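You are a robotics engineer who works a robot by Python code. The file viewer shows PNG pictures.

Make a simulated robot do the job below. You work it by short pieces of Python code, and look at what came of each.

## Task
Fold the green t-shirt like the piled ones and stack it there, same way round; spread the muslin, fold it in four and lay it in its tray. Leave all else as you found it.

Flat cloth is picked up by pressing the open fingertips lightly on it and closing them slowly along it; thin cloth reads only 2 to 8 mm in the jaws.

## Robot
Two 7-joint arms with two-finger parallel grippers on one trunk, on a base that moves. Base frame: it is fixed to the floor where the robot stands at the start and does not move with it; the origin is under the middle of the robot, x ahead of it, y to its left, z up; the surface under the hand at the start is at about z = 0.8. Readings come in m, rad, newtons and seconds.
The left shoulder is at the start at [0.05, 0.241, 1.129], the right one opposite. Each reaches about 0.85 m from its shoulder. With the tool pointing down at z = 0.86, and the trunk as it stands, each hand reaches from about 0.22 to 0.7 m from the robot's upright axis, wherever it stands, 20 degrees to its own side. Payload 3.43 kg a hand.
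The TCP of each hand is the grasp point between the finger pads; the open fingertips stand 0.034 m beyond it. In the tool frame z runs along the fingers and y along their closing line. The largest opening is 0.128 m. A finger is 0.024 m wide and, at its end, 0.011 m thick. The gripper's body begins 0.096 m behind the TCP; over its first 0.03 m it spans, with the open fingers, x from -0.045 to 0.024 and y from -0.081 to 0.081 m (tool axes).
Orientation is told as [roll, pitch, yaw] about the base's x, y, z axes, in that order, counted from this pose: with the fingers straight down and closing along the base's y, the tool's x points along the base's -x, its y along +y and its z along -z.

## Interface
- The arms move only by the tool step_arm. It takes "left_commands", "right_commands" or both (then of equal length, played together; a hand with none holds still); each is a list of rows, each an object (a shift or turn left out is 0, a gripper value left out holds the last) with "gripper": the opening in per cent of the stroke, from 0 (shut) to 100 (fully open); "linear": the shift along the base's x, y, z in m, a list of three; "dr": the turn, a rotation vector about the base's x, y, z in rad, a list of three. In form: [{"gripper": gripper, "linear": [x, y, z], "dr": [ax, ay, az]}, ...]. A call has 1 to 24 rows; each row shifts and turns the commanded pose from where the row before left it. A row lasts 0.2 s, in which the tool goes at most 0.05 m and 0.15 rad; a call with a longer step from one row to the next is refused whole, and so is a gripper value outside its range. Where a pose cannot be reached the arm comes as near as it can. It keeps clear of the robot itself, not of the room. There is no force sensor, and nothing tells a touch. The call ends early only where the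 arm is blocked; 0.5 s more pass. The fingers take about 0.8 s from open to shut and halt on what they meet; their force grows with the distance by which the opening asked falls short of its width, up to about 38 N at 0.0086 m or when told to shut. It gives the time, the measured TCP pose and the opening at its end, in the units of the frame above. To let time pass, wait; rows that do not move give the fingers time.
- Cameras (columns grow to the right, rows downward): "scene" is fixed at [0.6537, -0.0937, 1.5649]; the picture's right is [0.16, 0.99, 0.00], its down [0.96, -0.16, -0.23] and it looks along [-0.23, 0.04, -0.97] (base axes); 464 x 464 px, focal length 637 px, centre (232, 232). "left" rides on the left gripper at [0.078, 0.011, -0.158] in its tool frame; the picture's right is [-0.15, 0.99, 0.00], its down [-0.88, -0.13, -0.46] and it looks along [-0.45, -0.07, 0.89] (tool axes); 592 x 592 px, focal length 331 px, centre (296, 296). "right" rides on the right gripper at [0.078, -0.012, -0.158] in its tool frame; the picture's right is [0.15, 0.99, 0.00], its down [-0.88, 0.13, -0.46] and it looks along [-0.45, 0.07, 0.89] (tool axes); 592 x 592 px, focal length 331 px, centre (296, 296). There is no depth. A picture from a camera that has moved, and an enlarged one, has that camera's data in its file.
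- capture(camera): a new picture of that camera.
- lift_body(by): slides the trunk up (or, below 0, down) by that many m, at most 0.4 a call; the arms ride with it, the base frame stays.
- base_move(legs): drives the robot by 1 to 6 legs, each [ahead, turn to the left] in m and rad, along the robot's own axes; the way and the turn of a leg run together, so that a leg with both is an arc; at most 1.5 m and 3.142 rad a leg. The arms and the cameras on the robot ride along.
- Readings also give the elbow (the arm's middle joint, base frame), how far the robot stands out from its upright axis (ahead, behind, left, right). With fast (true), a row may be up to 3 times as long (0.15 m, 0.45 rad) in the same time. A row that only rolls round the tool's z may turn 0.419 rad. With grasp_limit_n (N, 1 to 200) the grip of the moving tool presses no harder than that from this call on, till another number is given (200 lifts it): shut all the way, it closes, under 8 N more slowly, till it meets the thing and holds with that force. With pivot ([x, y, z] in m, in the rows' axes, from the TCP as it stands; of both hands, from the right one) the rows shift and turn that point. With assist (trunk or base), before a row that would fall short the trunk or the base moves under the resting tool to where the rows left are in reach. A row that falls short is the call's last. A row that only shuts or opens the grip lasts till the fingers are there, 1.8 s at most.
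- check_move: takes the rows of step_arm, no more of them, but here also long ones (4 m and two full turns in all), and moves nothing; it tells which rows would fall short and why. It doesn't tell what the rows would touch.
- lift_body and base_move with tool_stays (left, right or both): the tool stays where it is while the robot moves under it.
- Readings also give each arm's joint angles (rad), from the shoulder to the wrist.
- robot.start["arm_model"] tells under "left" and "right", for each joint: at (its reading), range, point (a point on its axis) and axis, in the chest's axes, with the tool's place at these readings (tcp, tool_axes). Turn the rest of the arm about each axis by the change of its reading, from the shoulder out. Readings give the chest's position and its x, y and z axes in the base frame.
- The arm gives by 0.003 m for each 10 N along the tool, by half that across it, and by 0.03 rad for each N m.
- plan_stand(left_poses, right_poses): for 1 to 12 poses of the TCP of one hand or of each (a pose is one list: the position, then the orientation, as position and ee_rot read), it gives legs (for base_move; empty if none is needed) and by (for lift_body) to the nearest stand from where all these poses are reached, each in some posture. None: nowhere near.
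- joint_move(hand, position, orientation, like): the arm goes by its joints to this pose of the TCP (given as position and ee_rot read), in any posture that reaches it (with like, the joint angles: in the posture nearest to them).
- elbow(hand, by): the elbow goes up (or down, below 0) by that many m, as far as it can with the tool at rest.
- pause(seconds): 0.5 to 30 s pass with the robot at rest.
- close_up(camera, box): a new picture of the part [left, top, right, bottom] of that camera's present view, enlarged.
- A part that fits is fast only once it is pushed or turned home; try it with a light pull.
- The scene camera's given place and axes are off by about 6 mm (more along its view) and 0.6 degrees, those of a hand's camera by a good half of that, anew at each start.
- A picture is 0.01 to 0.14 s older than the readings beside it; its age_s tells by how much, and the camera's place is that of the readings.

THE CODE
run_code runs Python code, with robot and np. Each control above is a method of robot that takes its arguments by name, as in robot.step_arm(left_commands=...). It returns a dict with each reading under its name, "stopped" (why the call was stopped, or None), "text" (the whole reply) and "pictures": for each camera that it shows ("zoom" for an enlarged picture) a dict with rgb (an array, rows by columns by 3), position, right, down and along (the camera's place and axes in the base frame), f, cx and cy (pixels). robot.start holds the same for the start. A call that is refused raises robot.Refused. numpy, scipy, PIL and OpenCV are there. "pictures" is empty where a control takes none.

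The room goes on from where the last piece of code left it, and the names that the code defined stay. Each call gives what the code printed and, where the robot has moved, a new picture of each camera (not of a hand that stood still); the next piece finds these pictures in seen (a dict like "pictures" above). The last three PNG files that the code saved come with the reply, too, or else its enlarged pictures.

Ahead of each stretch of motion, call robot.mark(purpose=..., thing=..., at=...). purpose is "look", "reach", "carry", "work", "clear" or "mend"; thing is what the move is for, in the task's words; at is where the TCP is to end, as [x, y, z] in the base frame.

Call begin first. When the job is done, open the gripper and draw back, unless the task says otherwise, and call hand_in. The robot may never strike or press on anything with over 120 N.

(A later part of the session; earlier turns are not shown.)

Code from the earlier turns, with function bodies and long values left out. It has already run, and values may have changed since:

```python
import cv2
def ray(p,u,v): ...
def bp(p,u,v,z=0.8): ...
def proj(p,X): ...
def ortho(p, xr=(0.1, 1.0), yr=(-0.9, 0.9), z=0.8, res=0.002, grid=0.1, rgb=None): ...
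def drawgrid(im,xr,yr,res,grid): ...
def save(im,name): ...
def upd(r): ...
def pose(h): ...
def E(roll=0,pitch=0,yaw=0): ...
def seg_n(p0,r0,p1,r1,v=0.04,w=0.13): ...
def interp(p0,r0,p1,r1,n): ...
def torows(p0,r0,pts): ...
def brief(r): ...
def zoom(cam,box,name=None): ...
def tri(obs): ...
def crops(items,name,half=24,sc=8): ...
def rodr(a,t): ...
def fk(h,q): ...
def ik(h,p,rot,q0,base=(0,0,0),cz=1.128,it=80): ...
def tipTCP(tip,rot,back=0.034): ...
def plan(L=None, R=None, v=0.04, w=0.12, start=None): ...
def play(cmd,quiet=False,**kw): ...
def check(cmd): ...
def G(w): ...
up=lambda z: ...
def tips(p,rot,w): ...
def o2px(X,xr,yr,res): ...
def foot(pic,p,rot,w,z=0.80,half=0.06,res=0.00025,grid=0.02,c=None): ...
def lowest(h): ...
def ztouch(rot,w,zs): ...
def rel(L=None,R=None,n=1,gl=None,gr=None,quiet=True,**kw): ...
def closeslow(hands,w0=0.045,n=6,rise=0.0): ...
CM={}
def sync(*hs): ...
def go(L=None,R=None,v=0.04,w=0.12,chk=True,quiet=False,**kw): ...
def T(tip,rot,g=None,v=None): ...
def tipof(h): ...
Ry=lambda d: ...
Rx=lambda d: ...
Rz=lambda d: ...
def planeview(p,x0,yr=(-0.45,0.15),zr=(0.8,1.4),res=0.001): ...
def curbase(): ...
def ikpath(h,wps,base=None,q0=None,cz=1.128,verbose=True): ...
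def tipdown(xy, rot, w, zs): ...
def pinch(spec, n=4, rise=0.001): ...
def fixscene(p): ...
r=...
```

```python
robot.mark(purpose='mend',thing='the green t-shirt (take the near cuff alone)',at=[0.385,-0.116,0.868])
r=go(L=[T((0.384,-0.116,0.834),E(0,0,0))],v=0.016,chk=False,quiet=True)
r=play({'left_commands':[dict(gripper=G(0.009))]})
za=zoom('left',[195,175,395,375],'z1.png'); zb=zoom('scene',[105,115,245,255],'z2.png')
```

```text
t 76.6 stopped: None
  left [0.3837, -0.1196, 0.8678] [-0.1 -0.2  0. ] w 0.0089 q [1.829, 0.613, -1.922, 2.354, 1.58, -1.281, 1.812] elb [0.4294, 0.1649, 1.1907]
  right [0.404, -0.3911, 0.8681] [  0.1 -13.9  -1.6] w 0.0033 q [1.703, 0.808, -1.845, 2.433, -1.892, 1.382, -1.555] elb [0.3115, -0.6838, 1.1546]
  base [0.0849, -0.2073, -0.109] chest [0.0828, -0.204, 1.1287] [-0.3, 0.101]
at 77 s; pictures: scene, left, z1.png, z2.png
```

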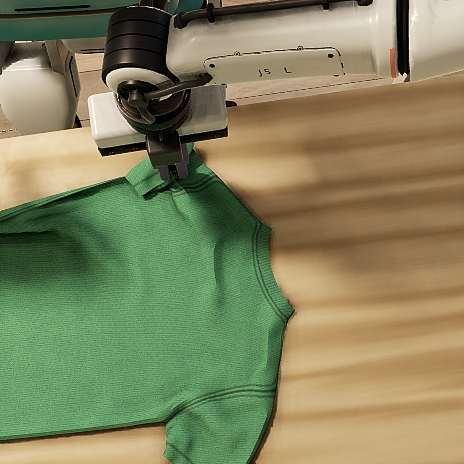

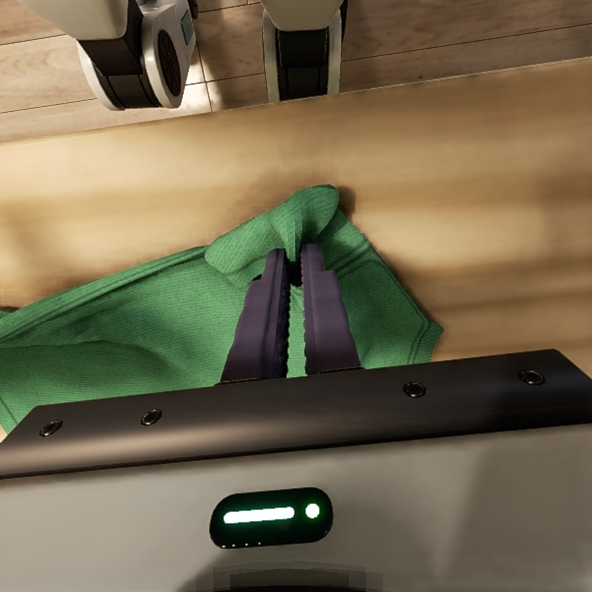

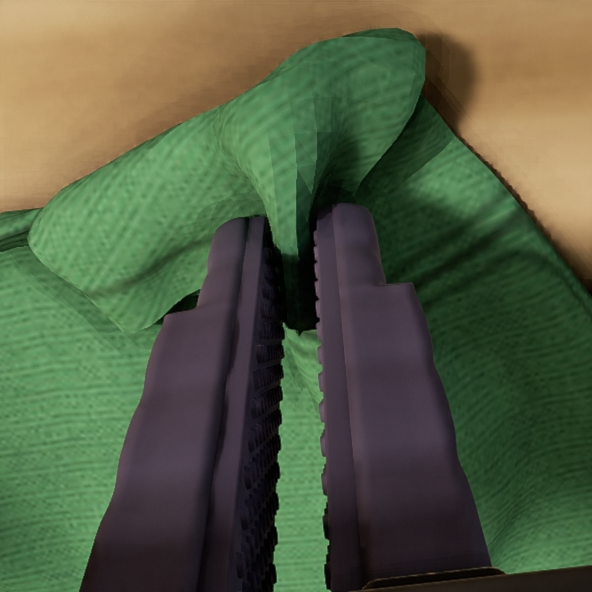

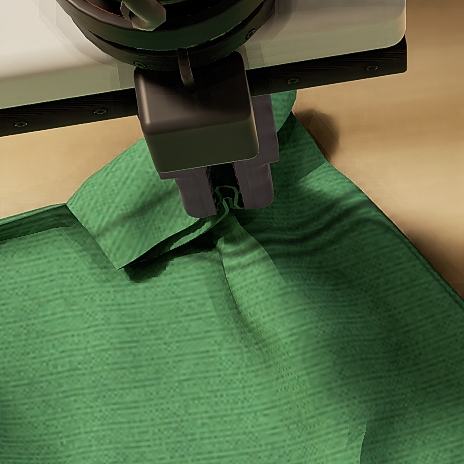

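```python
r=play({'left_commands':[dict(gripper=G(0.0125))]})
za=zoom('left',[195,175,395,375],'z1.png'); zb=zoom('scene',[125,135,225,235],'z2.png')
```

```text
t 77.2 stopped: None
  left [0.3837, -0.1196, 0.8678] [-0.1 -0.2  0. ] w 0.013 q [1.829, 0.613, -1.922, 2.354, 1.58, -1.281, 1.812] elb [0.4294, 0.1649, 1.1907]
  right [0.404, -0.3911, 0.8681] [  0.1 -13.9  -1.6] w 0.0033 q [1.703, 0.808, -1.845, 2.433, -1.892, 1.382, -1.555] elb [0.3115, -0.6838, 1.1546]
  base [0.0849, -0.2073, -0.109] chest [0.0828, -0.204, 1.1287] [-0.3, 0.101]
at 77 s; pictures: scene, left, z1.png, z2.png
```

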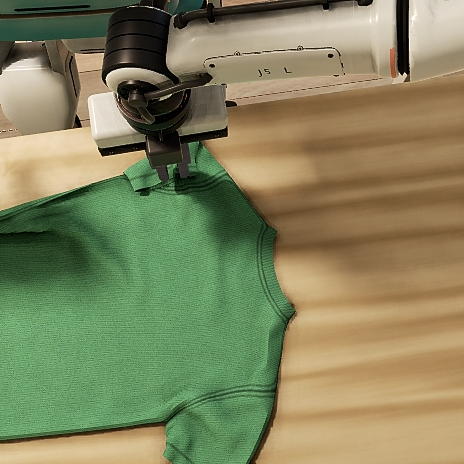

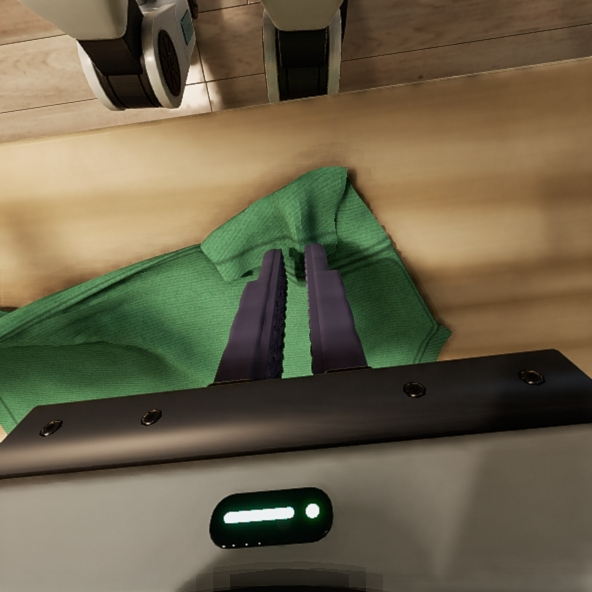

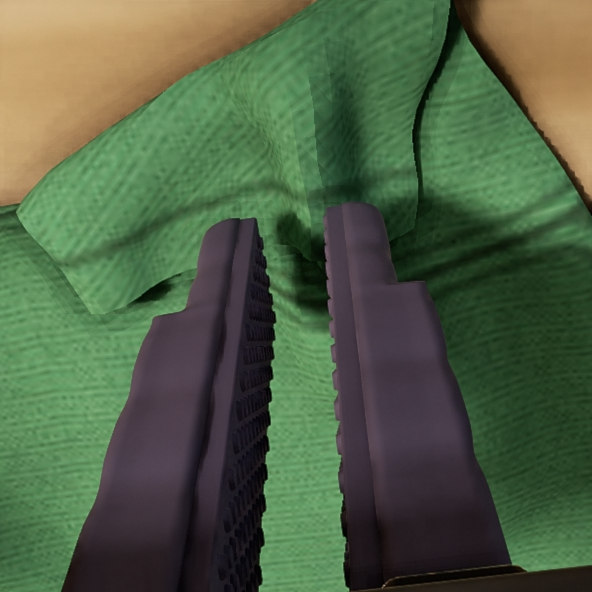

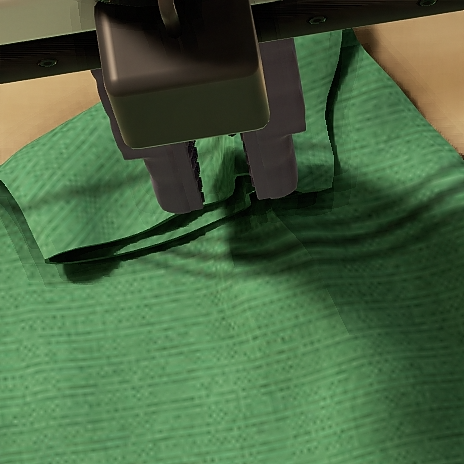

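```python
P15=dict(seen)
xr=(0.30,0.46); yr=(-0.22,-0.04)
save(np.hstack([ortho(p,xr,yr,0.809,0.0003,0.02) for p in(fixscene(P15['scene']),P15['left'])]),'o.png')
Z15=zoom('scene',[105,115,245,255])
```

```text
at 77 s; pictures: o.png
```

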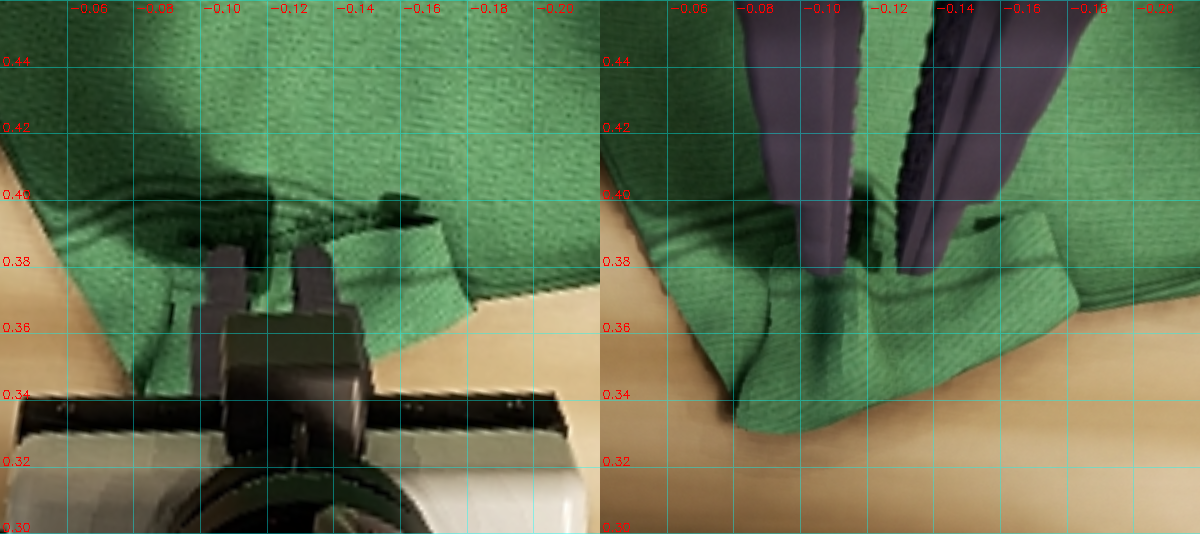

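```python
rs=E(0,0,-70); w0=0.064; ax=np.array([0.94,0.342]); c=np.array([0.345,-0.138])+ax*(w0/2-0.005)
sync('left')
r=go(L=[(tipdown(c+[0.005,0.003],rs,w0,0.838),rs,G(w0)),(tipdown(c,rs,w0,0.822),rs,None,0.016)],v=0.03,w=0.14)
P16=robot.capture(camera='left')['pictures']['left']
save(foot(P16,tipdown(c,rs,w0,0.806),rs,w0,z=0.807),'f.png')
za=zoom('left',[180,150,400,370],'z1.png')
```

```text
11 rows: every row is in reach
t 80.1 stopped: None
  left [0.37, -0.1264, 0.8562] [  0.    0.2 -69.9] w 0.0646 q [1.796, 0.564, -1.93, 2.367, 1.538, -1.272, 0.661] elb [0.4386, 0.1517, 1.1813]
  right [0.404, -0.3912, 0.8682] [  0.1 -14.   -1.6] w 0.0033 q [1.705, 0.808, -1.843, 2.433, -1.89, 1.384, -1.555] elb [0.3115, -0.6838, 1.1546]
  base [0.0849, -0.2073, -0.109] chest [0.0821, -0.2042, 1.1282] [-0.3, 0.101]
at 80 s; pictures: scene, left, f.png, z1.png
```

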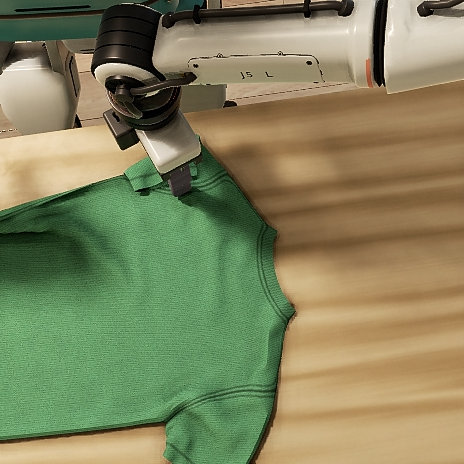

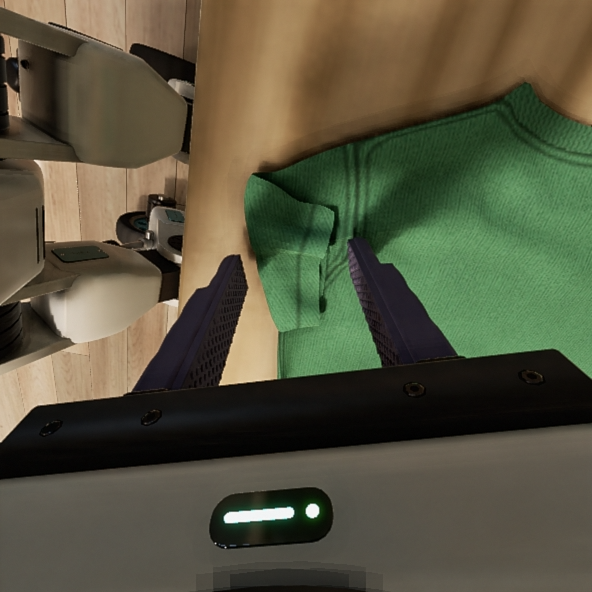

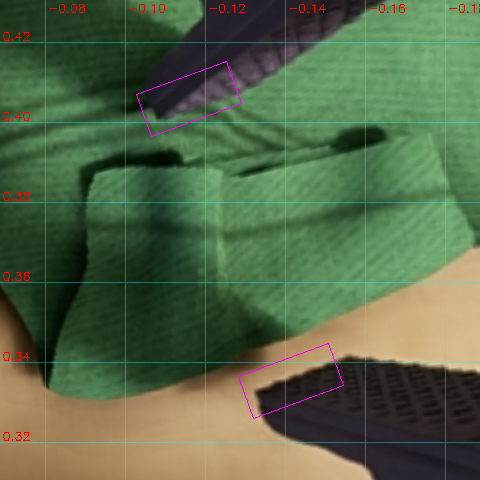

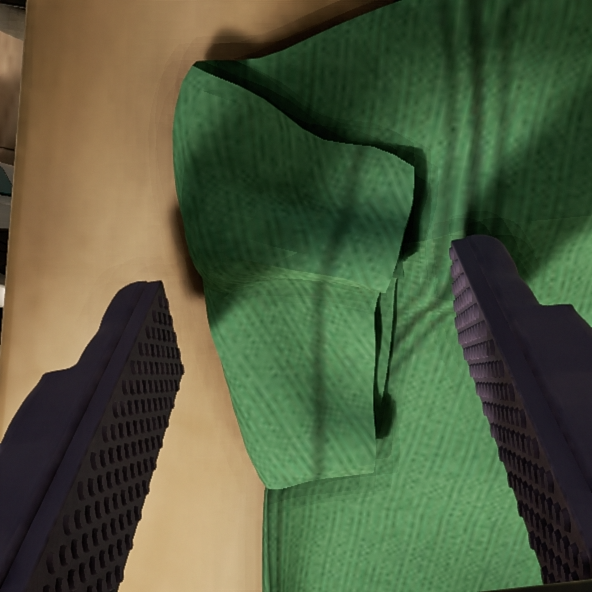

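```python
c=c+np.array([0.002,-0.006])
r=go(L=[(tipdown(c,rs,w0,0.8065),rs,None)],v=0.009,chk=False,quiet=True); print(lowest('left'))
def closeto(h,w_from,w_to,dirn,n):
    d=np.array([dirn[0],dirn[1],0])*(w_from-w_to)/2
    CM[h]=(CM[h][0]+d,CM[h][1])
    return play({h+'_commands':[dict(gripper=G(w_from+(w_to-w_from)*(i+1)/n),linear=(d/n).tolist()) for i in range(n)]})
r=closeto('left',w0,0.028,-ax,4)
za=zoom('left',[190,160,400,370],'z1.png')
```

```text
0.8068522721276372
t 82.1 stopped: None
  left [0.3559, -0.14, 0.8414] [  0.1   0.2 -69.7] w 0.0262 q [1.747, 0.487, -1.941, 2.37, 1.475, -1.264, 0.757] elb [0.4492, 0.1289, 1.1711]
  right [0.404, -0.3911, 0.8681] [  0.1 -13.9  -1.6] w 0.0033 q [1.705, 0.808, -1.843, 2.433, -1.89, 1.384, -1.555] elb [0.3092, -0.6831, 1.1502]
  base [0.0849, -0.2073, -0.109] chest [0.0821, -0.2042, 1.1282] [-0.3, 0.101]
at 82 s; pictures: scene, left, z1.png
```

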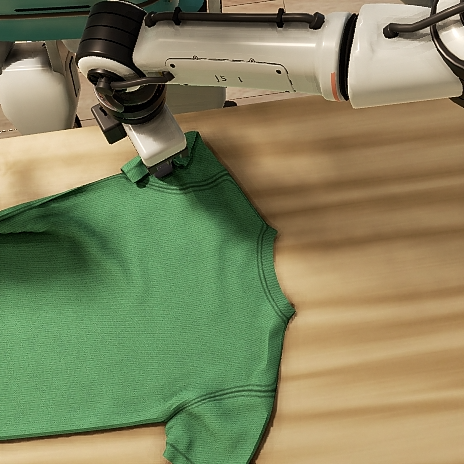

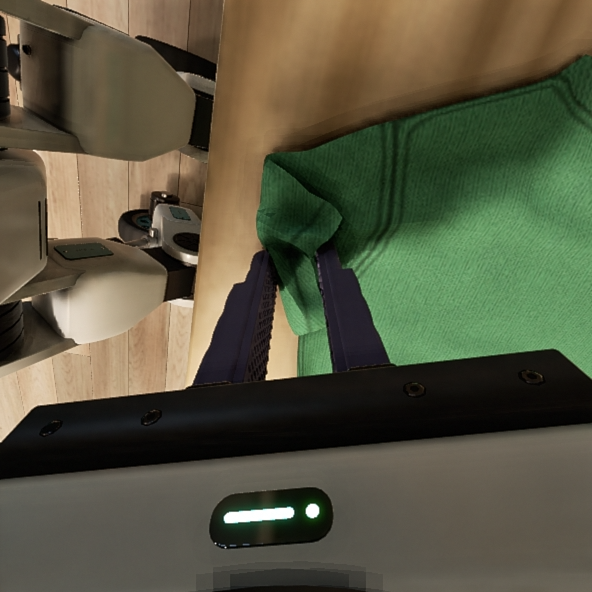

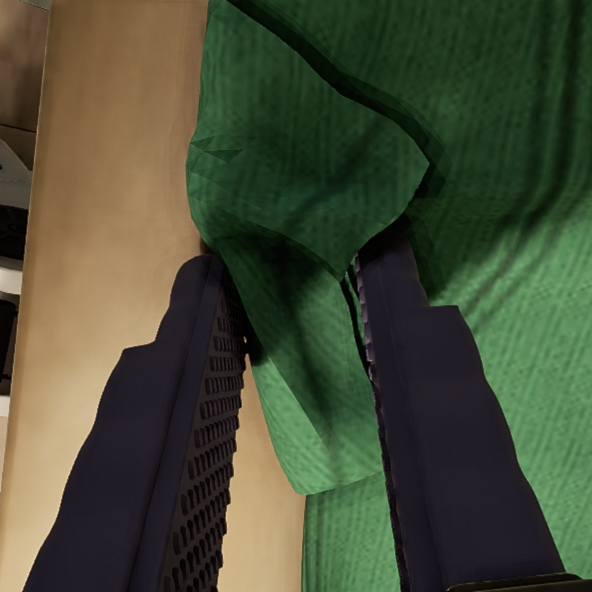

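```python
r=closeto('left',0.028,0.0,-ax*0.8,4)
robot.mark(purpose='work',thing='the green t-shirt (fold the near side in)',at=[0.575,-0.13,0.85])
p=CM['left'][0]
r=go(L=[(p+[0.012,0.002,0.035],rs),(p+[0.04,0.006,0.085],rs)],v=0.018,chk=False)
za=zoom('left',[170,140,420,390],'z1.png')
```

```text
t 84.1 stopped: None
  left [0.3442, -0.1446, 0.8424] [  0.2   0.2 -69.8] w 0.0043 q [1.742, 0.457, -1.932, 2.391, 1.466, -1.269, 0.808] elb [0.4544, 0.1181, 1.1704]
  right [0.404, -0.3911, 0.8681] [  0.1 -13.9  -1.6] w 0.0033 q [1.705, 0.808, -1.843, 2.433, -1.89, 1.384, -1.555] elb [0.3092, -0.6831, 1.1502]
  base [0.0849, -0.2073, -0.109] chest [0.0821, -0.2042, 1.1282] [-0.3, 0.101]
t 86.1 stopped: None
  left [0.385, -0.1392, 0.9281] [  0.1   0.1 -69.8] w 0.004 q [1.911, 0.571, -1.763, 2.302, 1.784, -1.382, 0.571] elb [0.4305, 0.1522, 1.2156]
  right [0.404, -0.3911, 0.8681] [  0.1 -13.9  -1.6] w 0.0033 q [1.703, 0.808, -1.845, 2.433, -1.892, 1.382, -1.555] elb [0.3097, -0.6821, 1.1553]
  base [0.0849, -0.2073, -0.109] chest [0.0826, -0.2031, 1.1289] [-0.3, 0.101]
at 86 s; pictures: scene, left, z1.png
```

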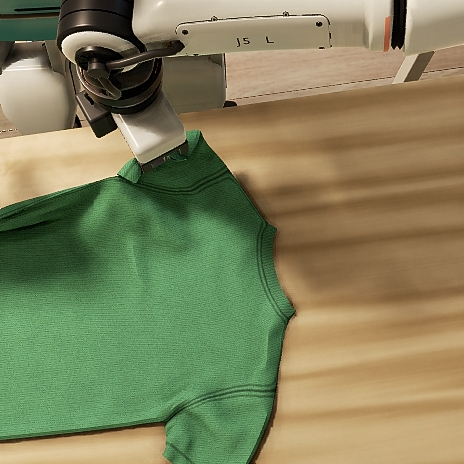

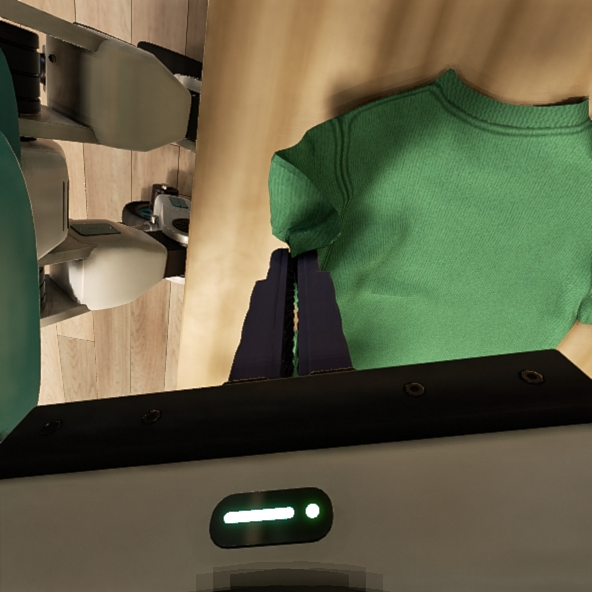

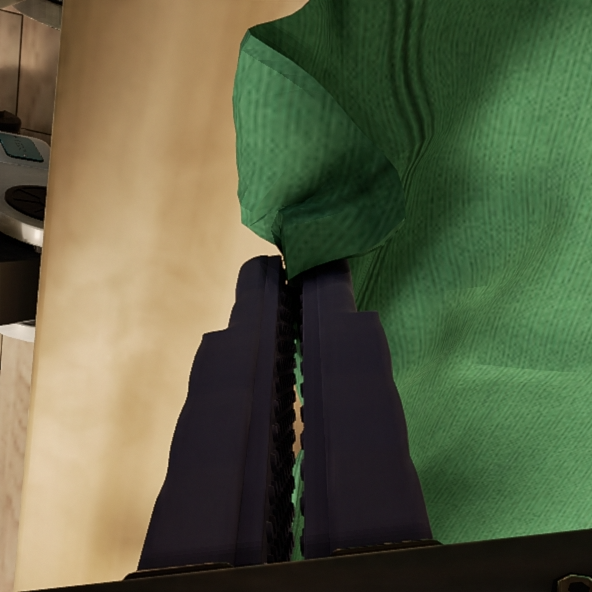

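```python
P17=dict(seen); S=fixscene(P17['scene'])
print([np.round(bp(S,u,v,0.804),3) for u,v in((275,229),(296,315),(163,423),(0,438),(228,170),(277,392))])
sync('right')
rl3=Ry(12)*E(0,0,-108)
r=go(L=[T((0.43,-0.138,0.915),E(0,0,-88)),T((0.485,-0.136,0.885),Ry(8)*E(0,0,-100)),T((0.515,-0.135,0.84),rl3)],
     R=[T((0.42,-0.395,0.865),E(0,-8,-2)),T((0.45,-0.397,0.855),E(0,-6,0)),T((0.468,-0.399,0.83),E(0,-6,0))],v=0.018)
```

```text
[array([ 0.469, -0.007,  0.804]), array([ 0.577, -0.001,  0.804]), array([ 0.673, -0.174,  0.804]), array([ 0.66 , -0.36 ,  0.804]), array([ 0.384, -0.052,  0.804]), array([ 0.66 , -0.039,  0.804])]
11 rows: every row is in reach
t 88.7 stopped: None
  left [0.5242, -0.1332, 0.873] [ -11.2   -3.7 -107.5] w 0.0038 q [1.658, 0.517, -1.772, 1.637, 1.831, -1.484, -0.693] elb [0.4495, 0.1356, 1.1491]
  right [0.462, -0.3995, 0.8645] [ 0.1 -6.3 -0.4] w 0.0033 q [1.696, 0.757, -1.817, 2.112, -1.679, 1.351, -1.876] elb [0.3224, -0.6708, 1.1521]
  base [0.0849, -0.2073, -0.109] chest [0.0825, -0.2032, 1.1289] [-0.3, 0.101]
at 89 s; pictures: scene, right, left
```

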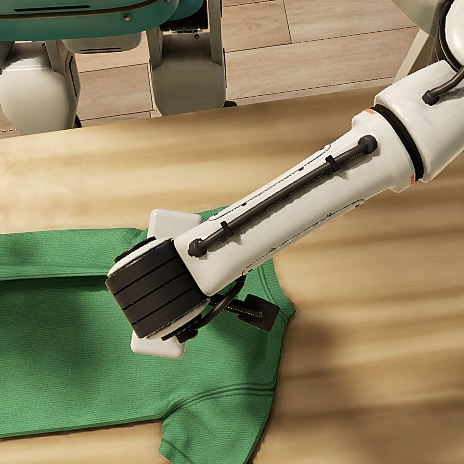

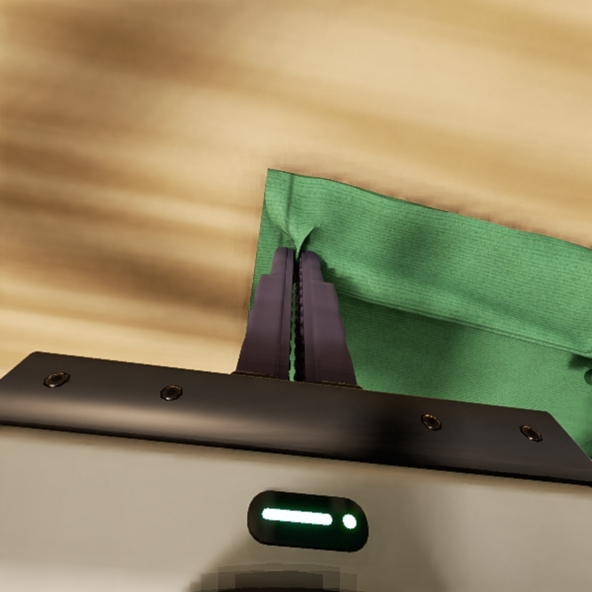

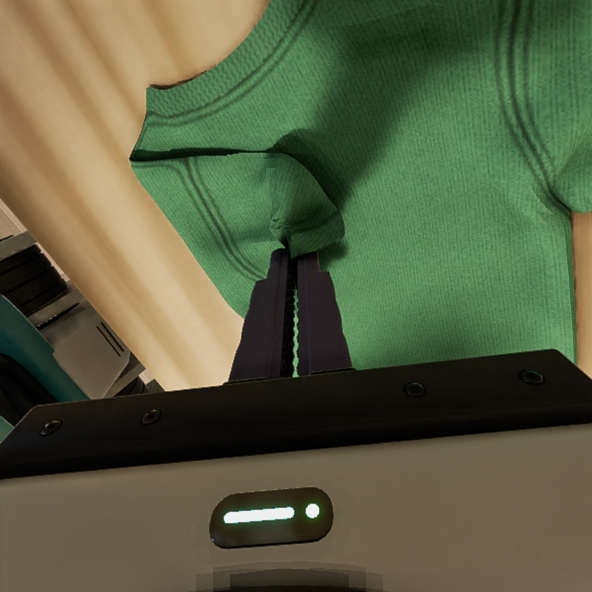

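```python
P18=dict(seen)
xr=(0.36,0.76); yr=(-0.47,0.05)
save(np.vstack([np.hstack([ortho(p,xr,yr,0.807,0.0008,0.02) for p in(P18['left'],P18['right'])]),np.hstack([ortho(fixscene(P18['scene']),xr,yr,0.807,0.0008,0.02)]*2)]),'o.png')
```

```text
at 89 s; pictures: o.png
```

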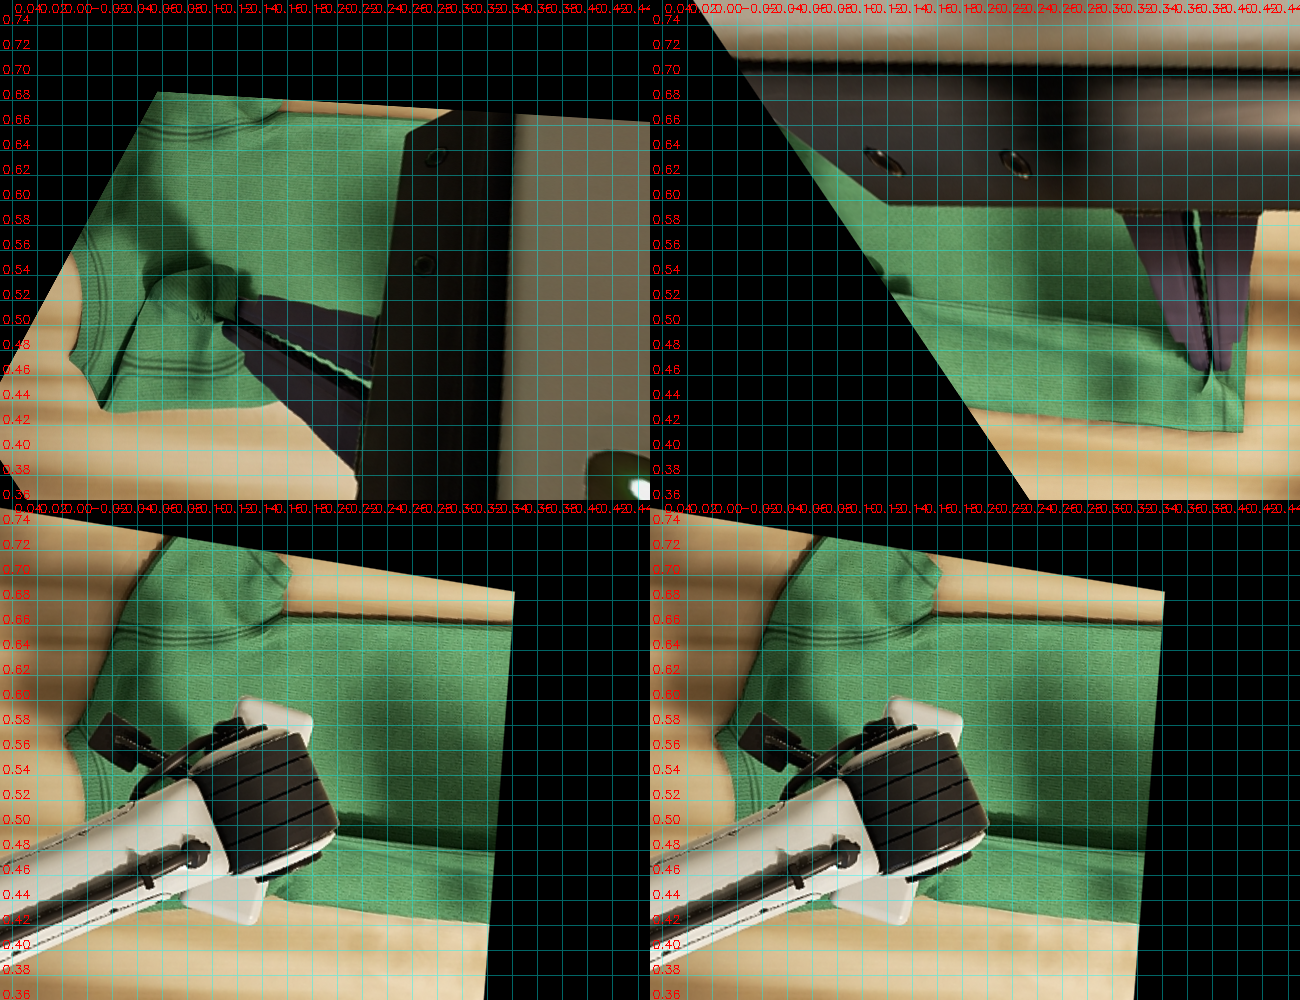

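```python
rl4=Ry(15)*E(0,0,-110); rr4=E(0,-4,0)
r=go(L=[T((0.521,-0.143,0.813),rl4)],R=[T((0.470,-0.401,0.810),rr4)],v=0.01,chk=False,quiet=True)
robot.mark(purpose='clear',thing='the green t-shirt (near flap)',at=[0.60,-0.05,0.97])
r=go(L=[T((0.528,-0.145,0.815),rl4,G(0.015)),T((0.536,-0.148,0.817),rl4,G(0.03)),T((0.545,-0.151,0.82),rl4,G(0.045))],
     R=[T((0.470,-0.403,0.809),rr4,G(0.014)),T((0.470,-0.407,0.809),rr4,G(0.028)),T((0.470,-0.411,0.81),rr4,G(0.04))],v=0.02,chk=False,quiet=True)
r=go(L=[T((0.552,-0.15,0.87),rl4,None,0.025),T((0.66,0.0,0.96),E(0,-10,-40),G(0.04))],
     R=[T((0.470,-0.411,0.86),rr4,None,0.025),T((0.58,-0.44,0.95),E(0,-10,0),G(0.04))],v=0.035,w=0.14)
```

```text
13 rows: every row is in reach
t 94.0 stopped: None
  left [0.6565, 0.0057, 0.995] [  0.2 -10.2 -39.6] w 0.0405 q [1.922, 0.826, -1.782, 1.485, 1.787, -1.464, 0.056] elb [0.392, 0.2235, 1.2019]
  right [0.5717, -0.4405, 0.9837] [  0.  -10.   -0.2] w 0.0405 q [1.866, 0.702, -1.688, 1.696, -1.475, 1.504, -2.257] elb [0.3278, -0.6608, 1.1995]
  base [0.0849, -0.2073, -0.109] chest [0.0825, -0.2047, 1.1273] [-0.3, 0.101]
at 94 s; pictures: scene, right, left
```

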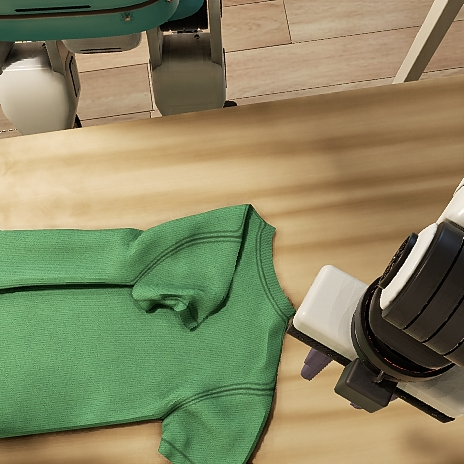

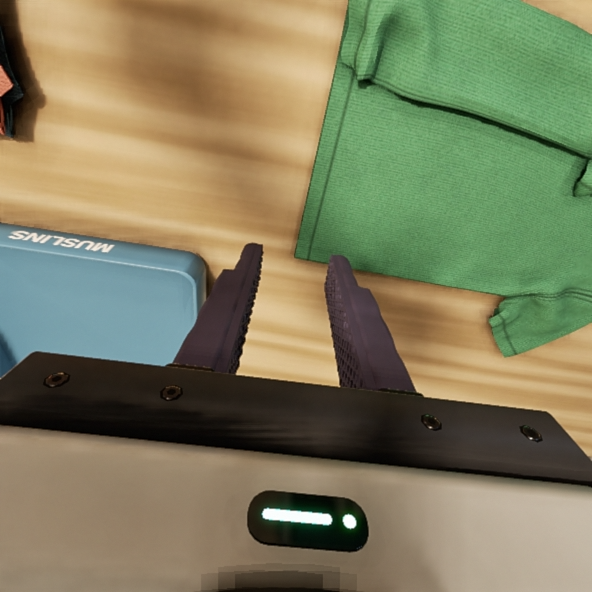

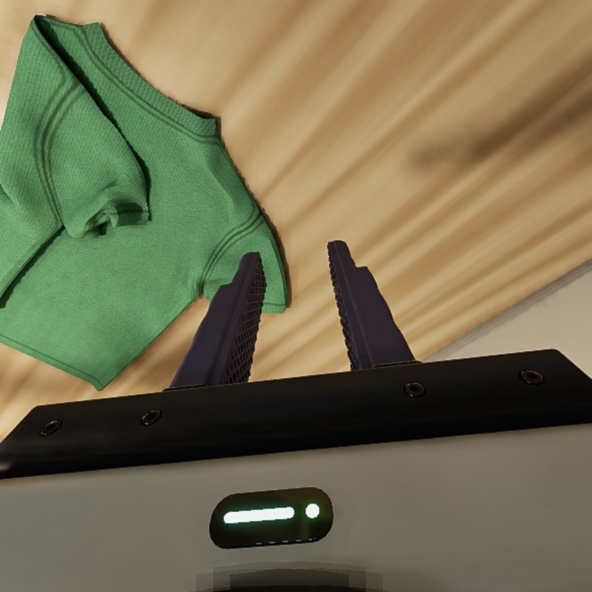

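```python
P19=dict(seen)
xr=(0.36,0.82); yr=(-0.47,0.05)
def tri3(P,xr,yr,z=0.805,res=0.0008,grid=0.05,name='o.png'):
    ims=[ortho(fixscene(P[c]) if c=='scene' else P[c],xr,yr,z,res,grid) for c in('scene','left','right') if c in P]
    if len(ims)==3: ims=np.vstack([np.hstack(ims[:2]),np.hstack([ims[2],np.zeros_like(ims[2])])])
    else: ims=np.hstack(ims)
    save(ims,name)
tri3(P19,xr,yr)
za=zoom('scene',[110,190,290,370]); zb=zoom('left',[40,130,190,280]); save(np.hstack([cv2.resize(za['rgb'],(592,592)),zb['rgb']]),'z1.png')
zc=zoom('right',[270,190,390,310]); zd=zoom('right',[310,0,430,120]); save(np.hstack([zc['rgb'],zd['rgb']]),'z2.png')
```

```text
at 94 s; pictures: o.png, z1.png, z2.png
```

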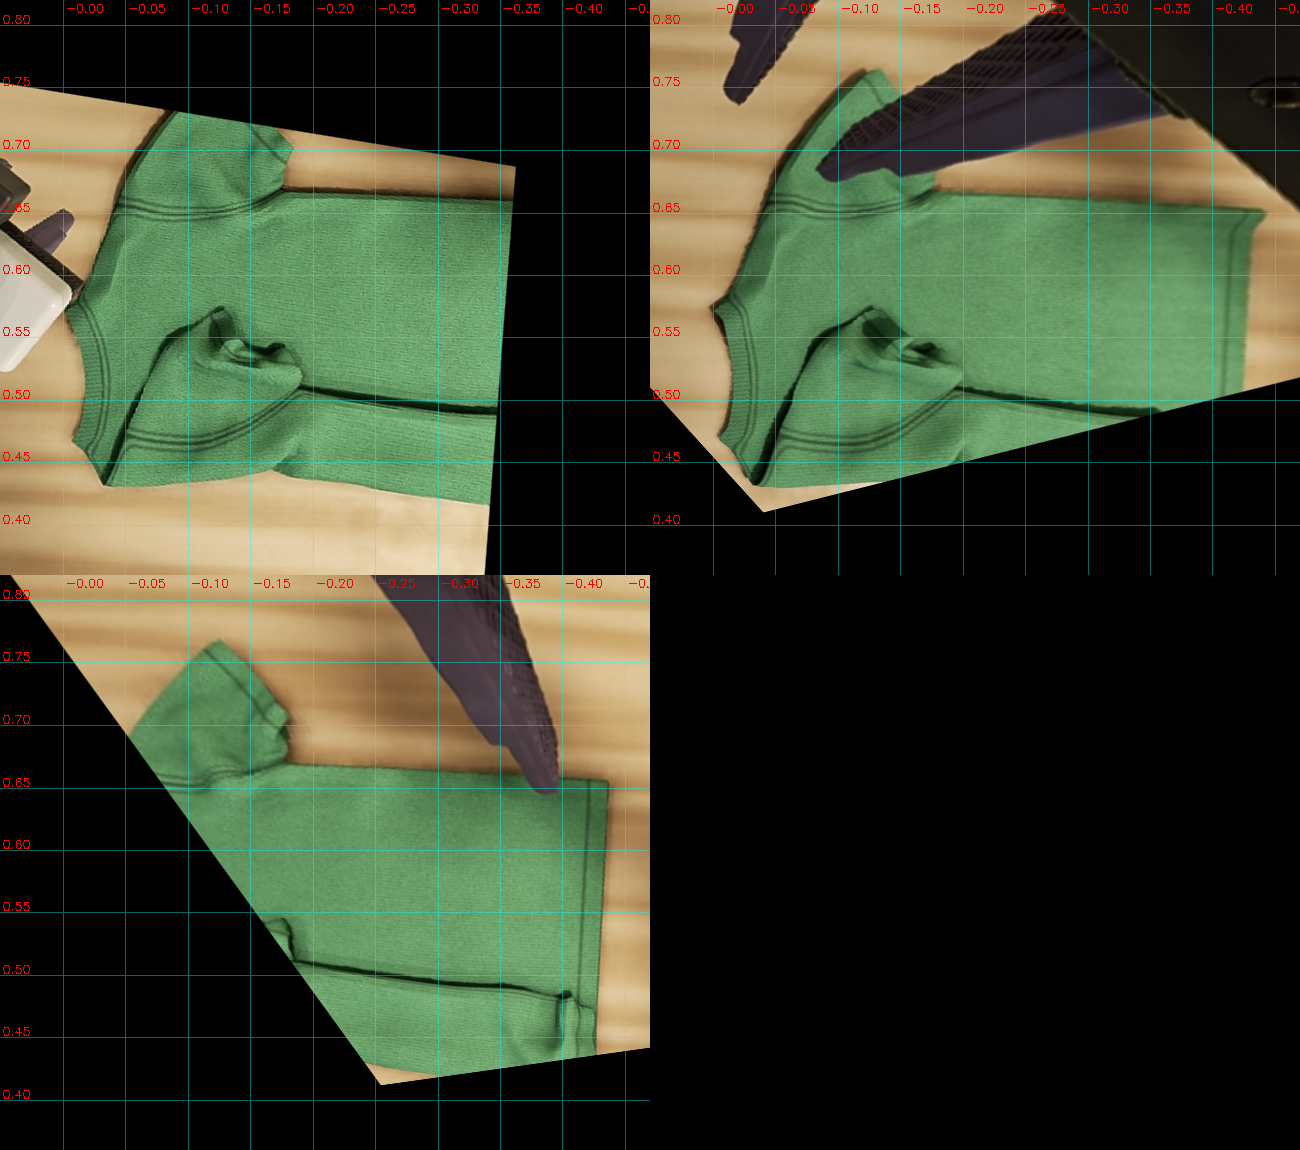

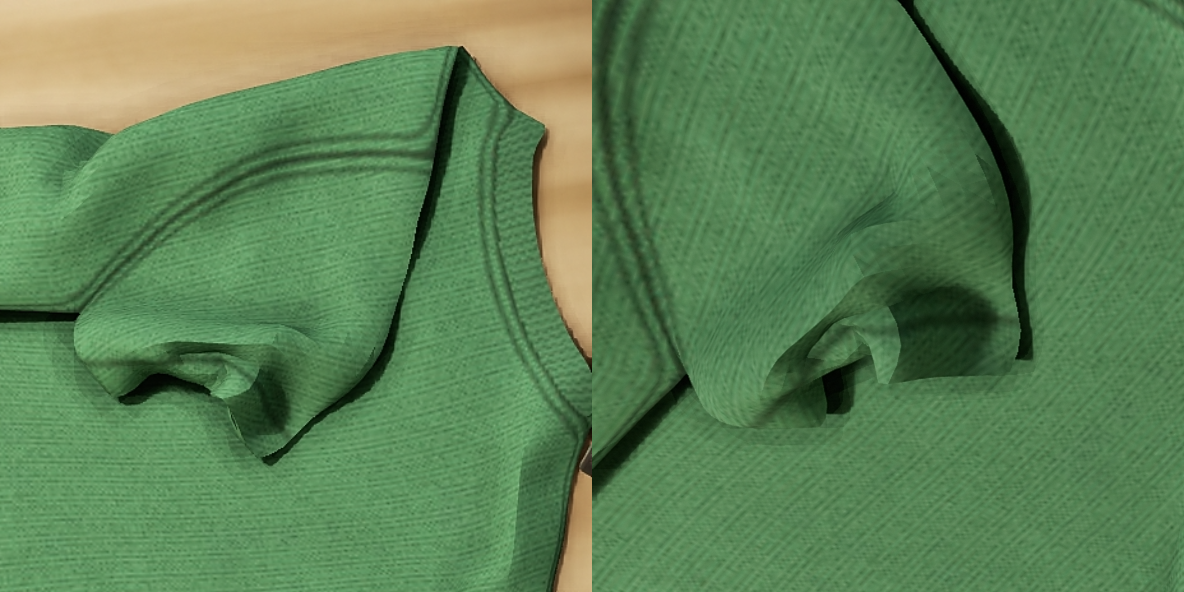

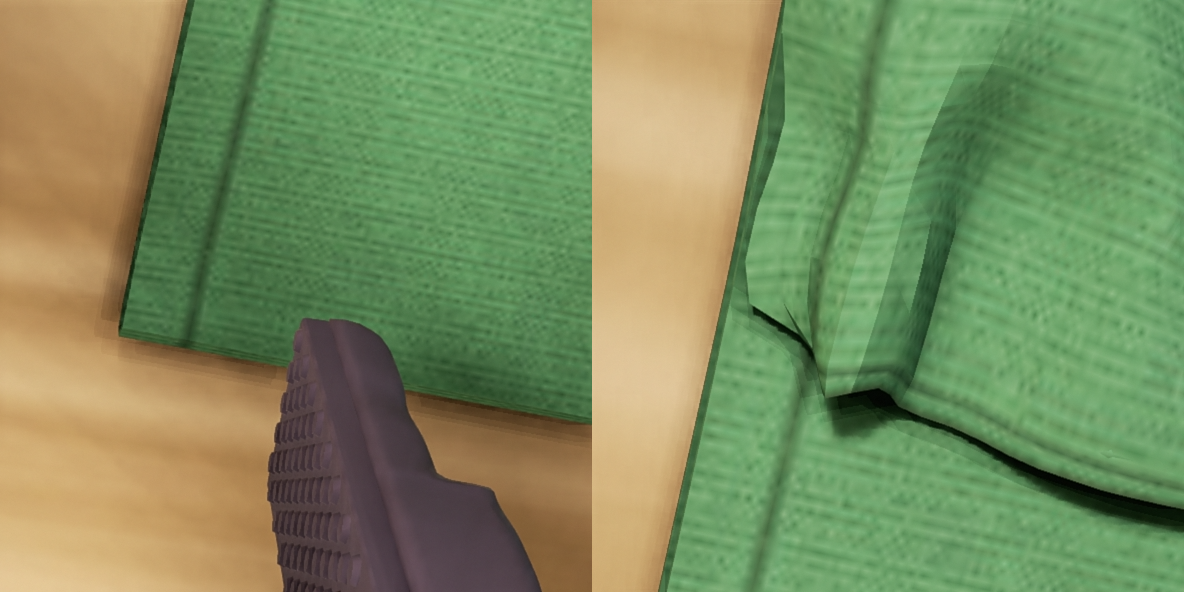

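```python
w0=0.028
aL=np.array([0.70,-0.715]); cL=np.array([0.750,-0.141])-aL*(0.005+w0/2); rL=E(0,0,-135.6)
aR=np.array([0.998,-0.055]); cR=np.array([0.657,-0.418])-aR*(0.005+w0/2); rR=E(0,0,87)
print(cL,cR)
ikpath('left',[(tipdown(cL,rL,w0,0.80),rL)]); ikpath('right',[(tipdown(cR,rR,w0,0.80),rR)])
rL2=E(0,0,44.4)
for rr_ in(rL,rL2):
    check(plan(L=[(tipdown(cL,rr_,w0,0.83),rr_),(tipdown(cL,rr_,w0,0.80),rr_)],R=[(tipdown(cR,rR,w0,0.83),rR),(tipdown(cR,rR,w0,0.80),rR)],w=0.14,start=CM))
```

```text
[ 0.7367   -0.127415] [ 0.638038 -0.416955]
  left [ 0.74 -0.13  0.83] err 0.000 [ 1.52  0.08 -1.78  0.49  1.73 -1.43 -1.86] elb [0.47 0.   1.11] wr [ 0.74 -0.13  1.07]
  right [ 0.64 -0.42  0.83] err 0.120 [ 2.05  0.24 -2.57  1.79 -1.77  0.61 -3.  ] elb [ 0.37 -0.54  1.25] wr [ 0.5  -0.39  1.03]
13 rows: right hand would fall short: row 6, 7, 8, 9, 10, 11, 12 (row 6: joint 7 at its end (1 is at the shoulder); short by 0.009 m and 0.087 rad; another posture of the arm reaches the last pose; with assist the robot looks for a place from which the rows are in reach)
12 rows: right hand would fall short: row 6, 7, 8, 9, 10, 11 (row 6: joint 7 at its end (1 is at the shoulder); short by 0.012 m and 0.14 rad; another posture of the arm reaches the last pose; with assist the robot looks for a place from which the rows are in reach)
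at 94 s; pictures: scene
```

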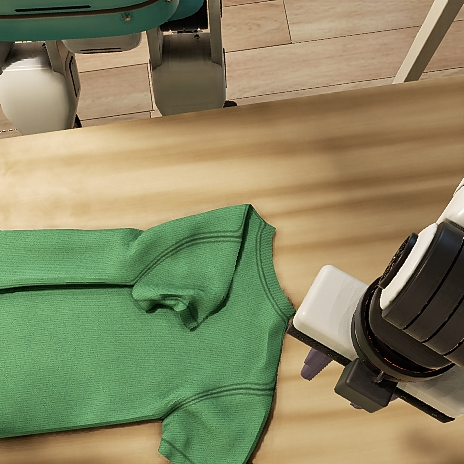

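```python
robot.mark(purpose='reach',thing='the green t-shirt (far sleeve tip and far hem corner)',at=[0.754,-0.127,0.836])
r=upd(robot.base_move(legs=[[0.032,0.0]])); sync()
wL=0.036; cL=np.array([0.770-wL/2,-0.126]); rL=E(0,0,-93)
wR=0.030; cR=np.array([0.659-wR/2,-0.420]); rR=E(0,0,-93)
r=go(L=[(tipdown(cL+[-0.01,0.02],rL,wL,0.865),rL,G(wL)),(tipdown(cL,rL,wL,0.826),rL,None,0.02)],
     R=[(tipdown(cR+[-0.005,0],rR,wR,0.865),rR,G(wR)),(tipdown(cR,rR,wR,0.826),rR,None,0.02)],v=0.035,w=0.145)
P20={c:robot.capture(camera=c)['pictures'][c] for c in('left','right')}
save(np.hstack([foot(P20['left'],tipdown(cL,rL,wL,0.802),rL,wL,z=0.808),foot(P20['right'],tipdown(cR,rR,wR,0.802),rR,wR,z=0.81)]),'f.png')
za=zoom('left',[200,170,400,370]); zb=zoom('right',[195,170,395,370]); save(np.hstack([za['rgb'],zb['rgb']]),'z.png')
```

```text
15 rows: every row is in reach
t 98.5 stopped: None
  left [0.7514, -0.1254, 0.8631] [ -0.1  -0.1 -92.8] w 0.0362 q [1.59, 0.194, -1.77, 0.731, 1.731, -1.454, -0.986] elb [0.5022, 0.0331, 1.1313]
  right [0.6461, -0.4224, 0.86] [  0.1  -0.3 -93. ] w 0.0304 q [1.642, 0.463, -1.799, 1.307, -1.459, 1.4, -0.796] elb [0.4089, -0.6025, 1.145]
  base [0.116, -0.2076, -0.104] chest [0.1132, -0.2073, 1.1279] [-0.299, 0.102]
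at 98 s; pictures: scene, right, left, f.png, z.png
```

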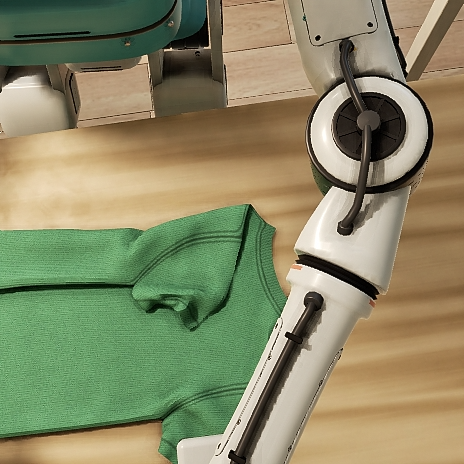

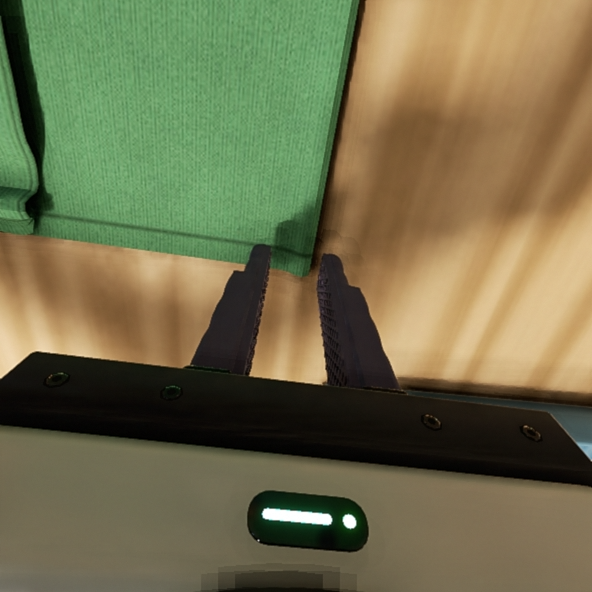

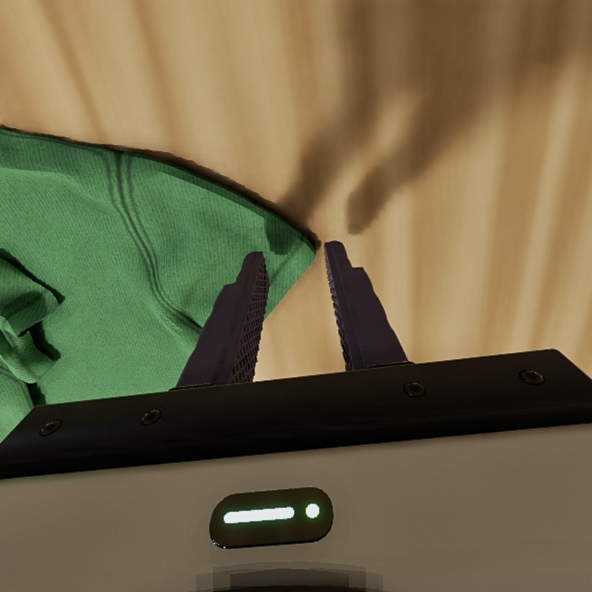

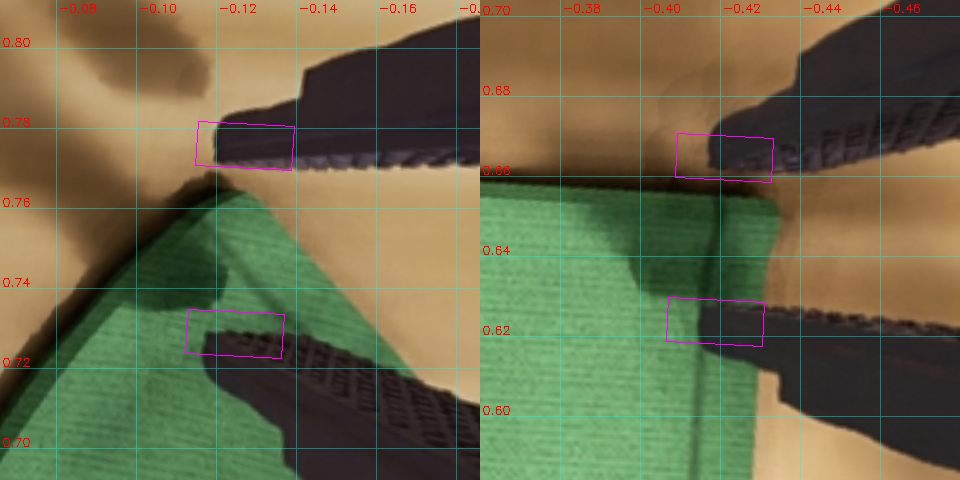

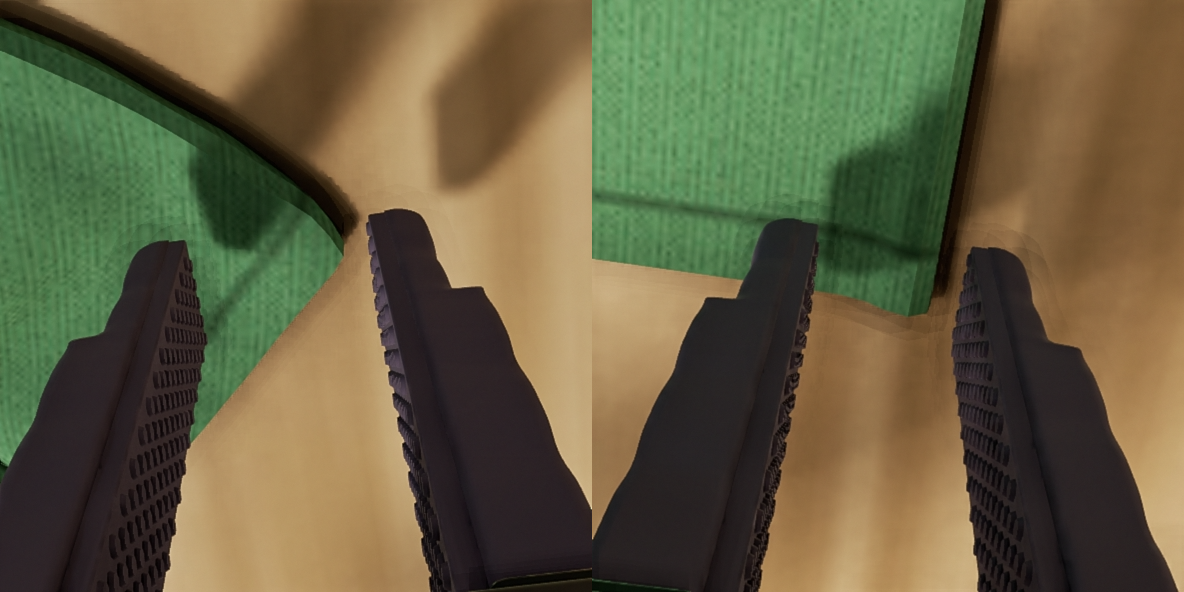

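```python
cL=cL+[-0.002,0.002]; cR=cR+[-0.003,0.005]
pL=tipdown(cL,rL,wL,0.8005); pR=tipdown(cR,rR,wR,0.8005)
pL[2]-=0.002
r=go(L=[(pL,rL)],R=[(pR,rR)],v=0.009,chk=False,quiet=True); print(lowest('left'),lowest('right'),r['left_position'],r['right_position'])
r=pinch({'left':(wL,(-wL/2+0.003,0)),'right':(wR,(-wR/2+0.003,0))},n=5,rise=0.0005)
za=zoom('left',[200,170,400,370]); zb=zoom('right',[195,170,395,370]); save(np.hstack([za['rgb'],zb['rgb']]),'z.png')
```

```text
0.8030300850696085 0.8027385387184228 [0.7505, -0.1233, 0.8371] [0.6431, -0.4164, 0.8369]
t 101.1 stopped: None
  left [0.736, -0.123, 0.8372] [  0.3  -0.3 -92.7] w 0.0022 q [1.578, 0.262, -1.82, 0.888, 1.733, -1.377, -0.901] elb [0.4995, 0.056, 1.1268]
  right [0.6298, -0.4158, 0.8357] [ -0.1  -0.3 -92.9] w 0.0028 q [1.625, 0.475, -1.838, 1.377, -1.477, 1.347, -0.74] elb [0.4108, -0.6049, 1.1396]
  base [0.116, -0.2076, -0.104] chest [0.1138, -0.2085, 1.1279] [-0.299, 0.102]
at 101 s; pictures: scene, right, left, z.png
```

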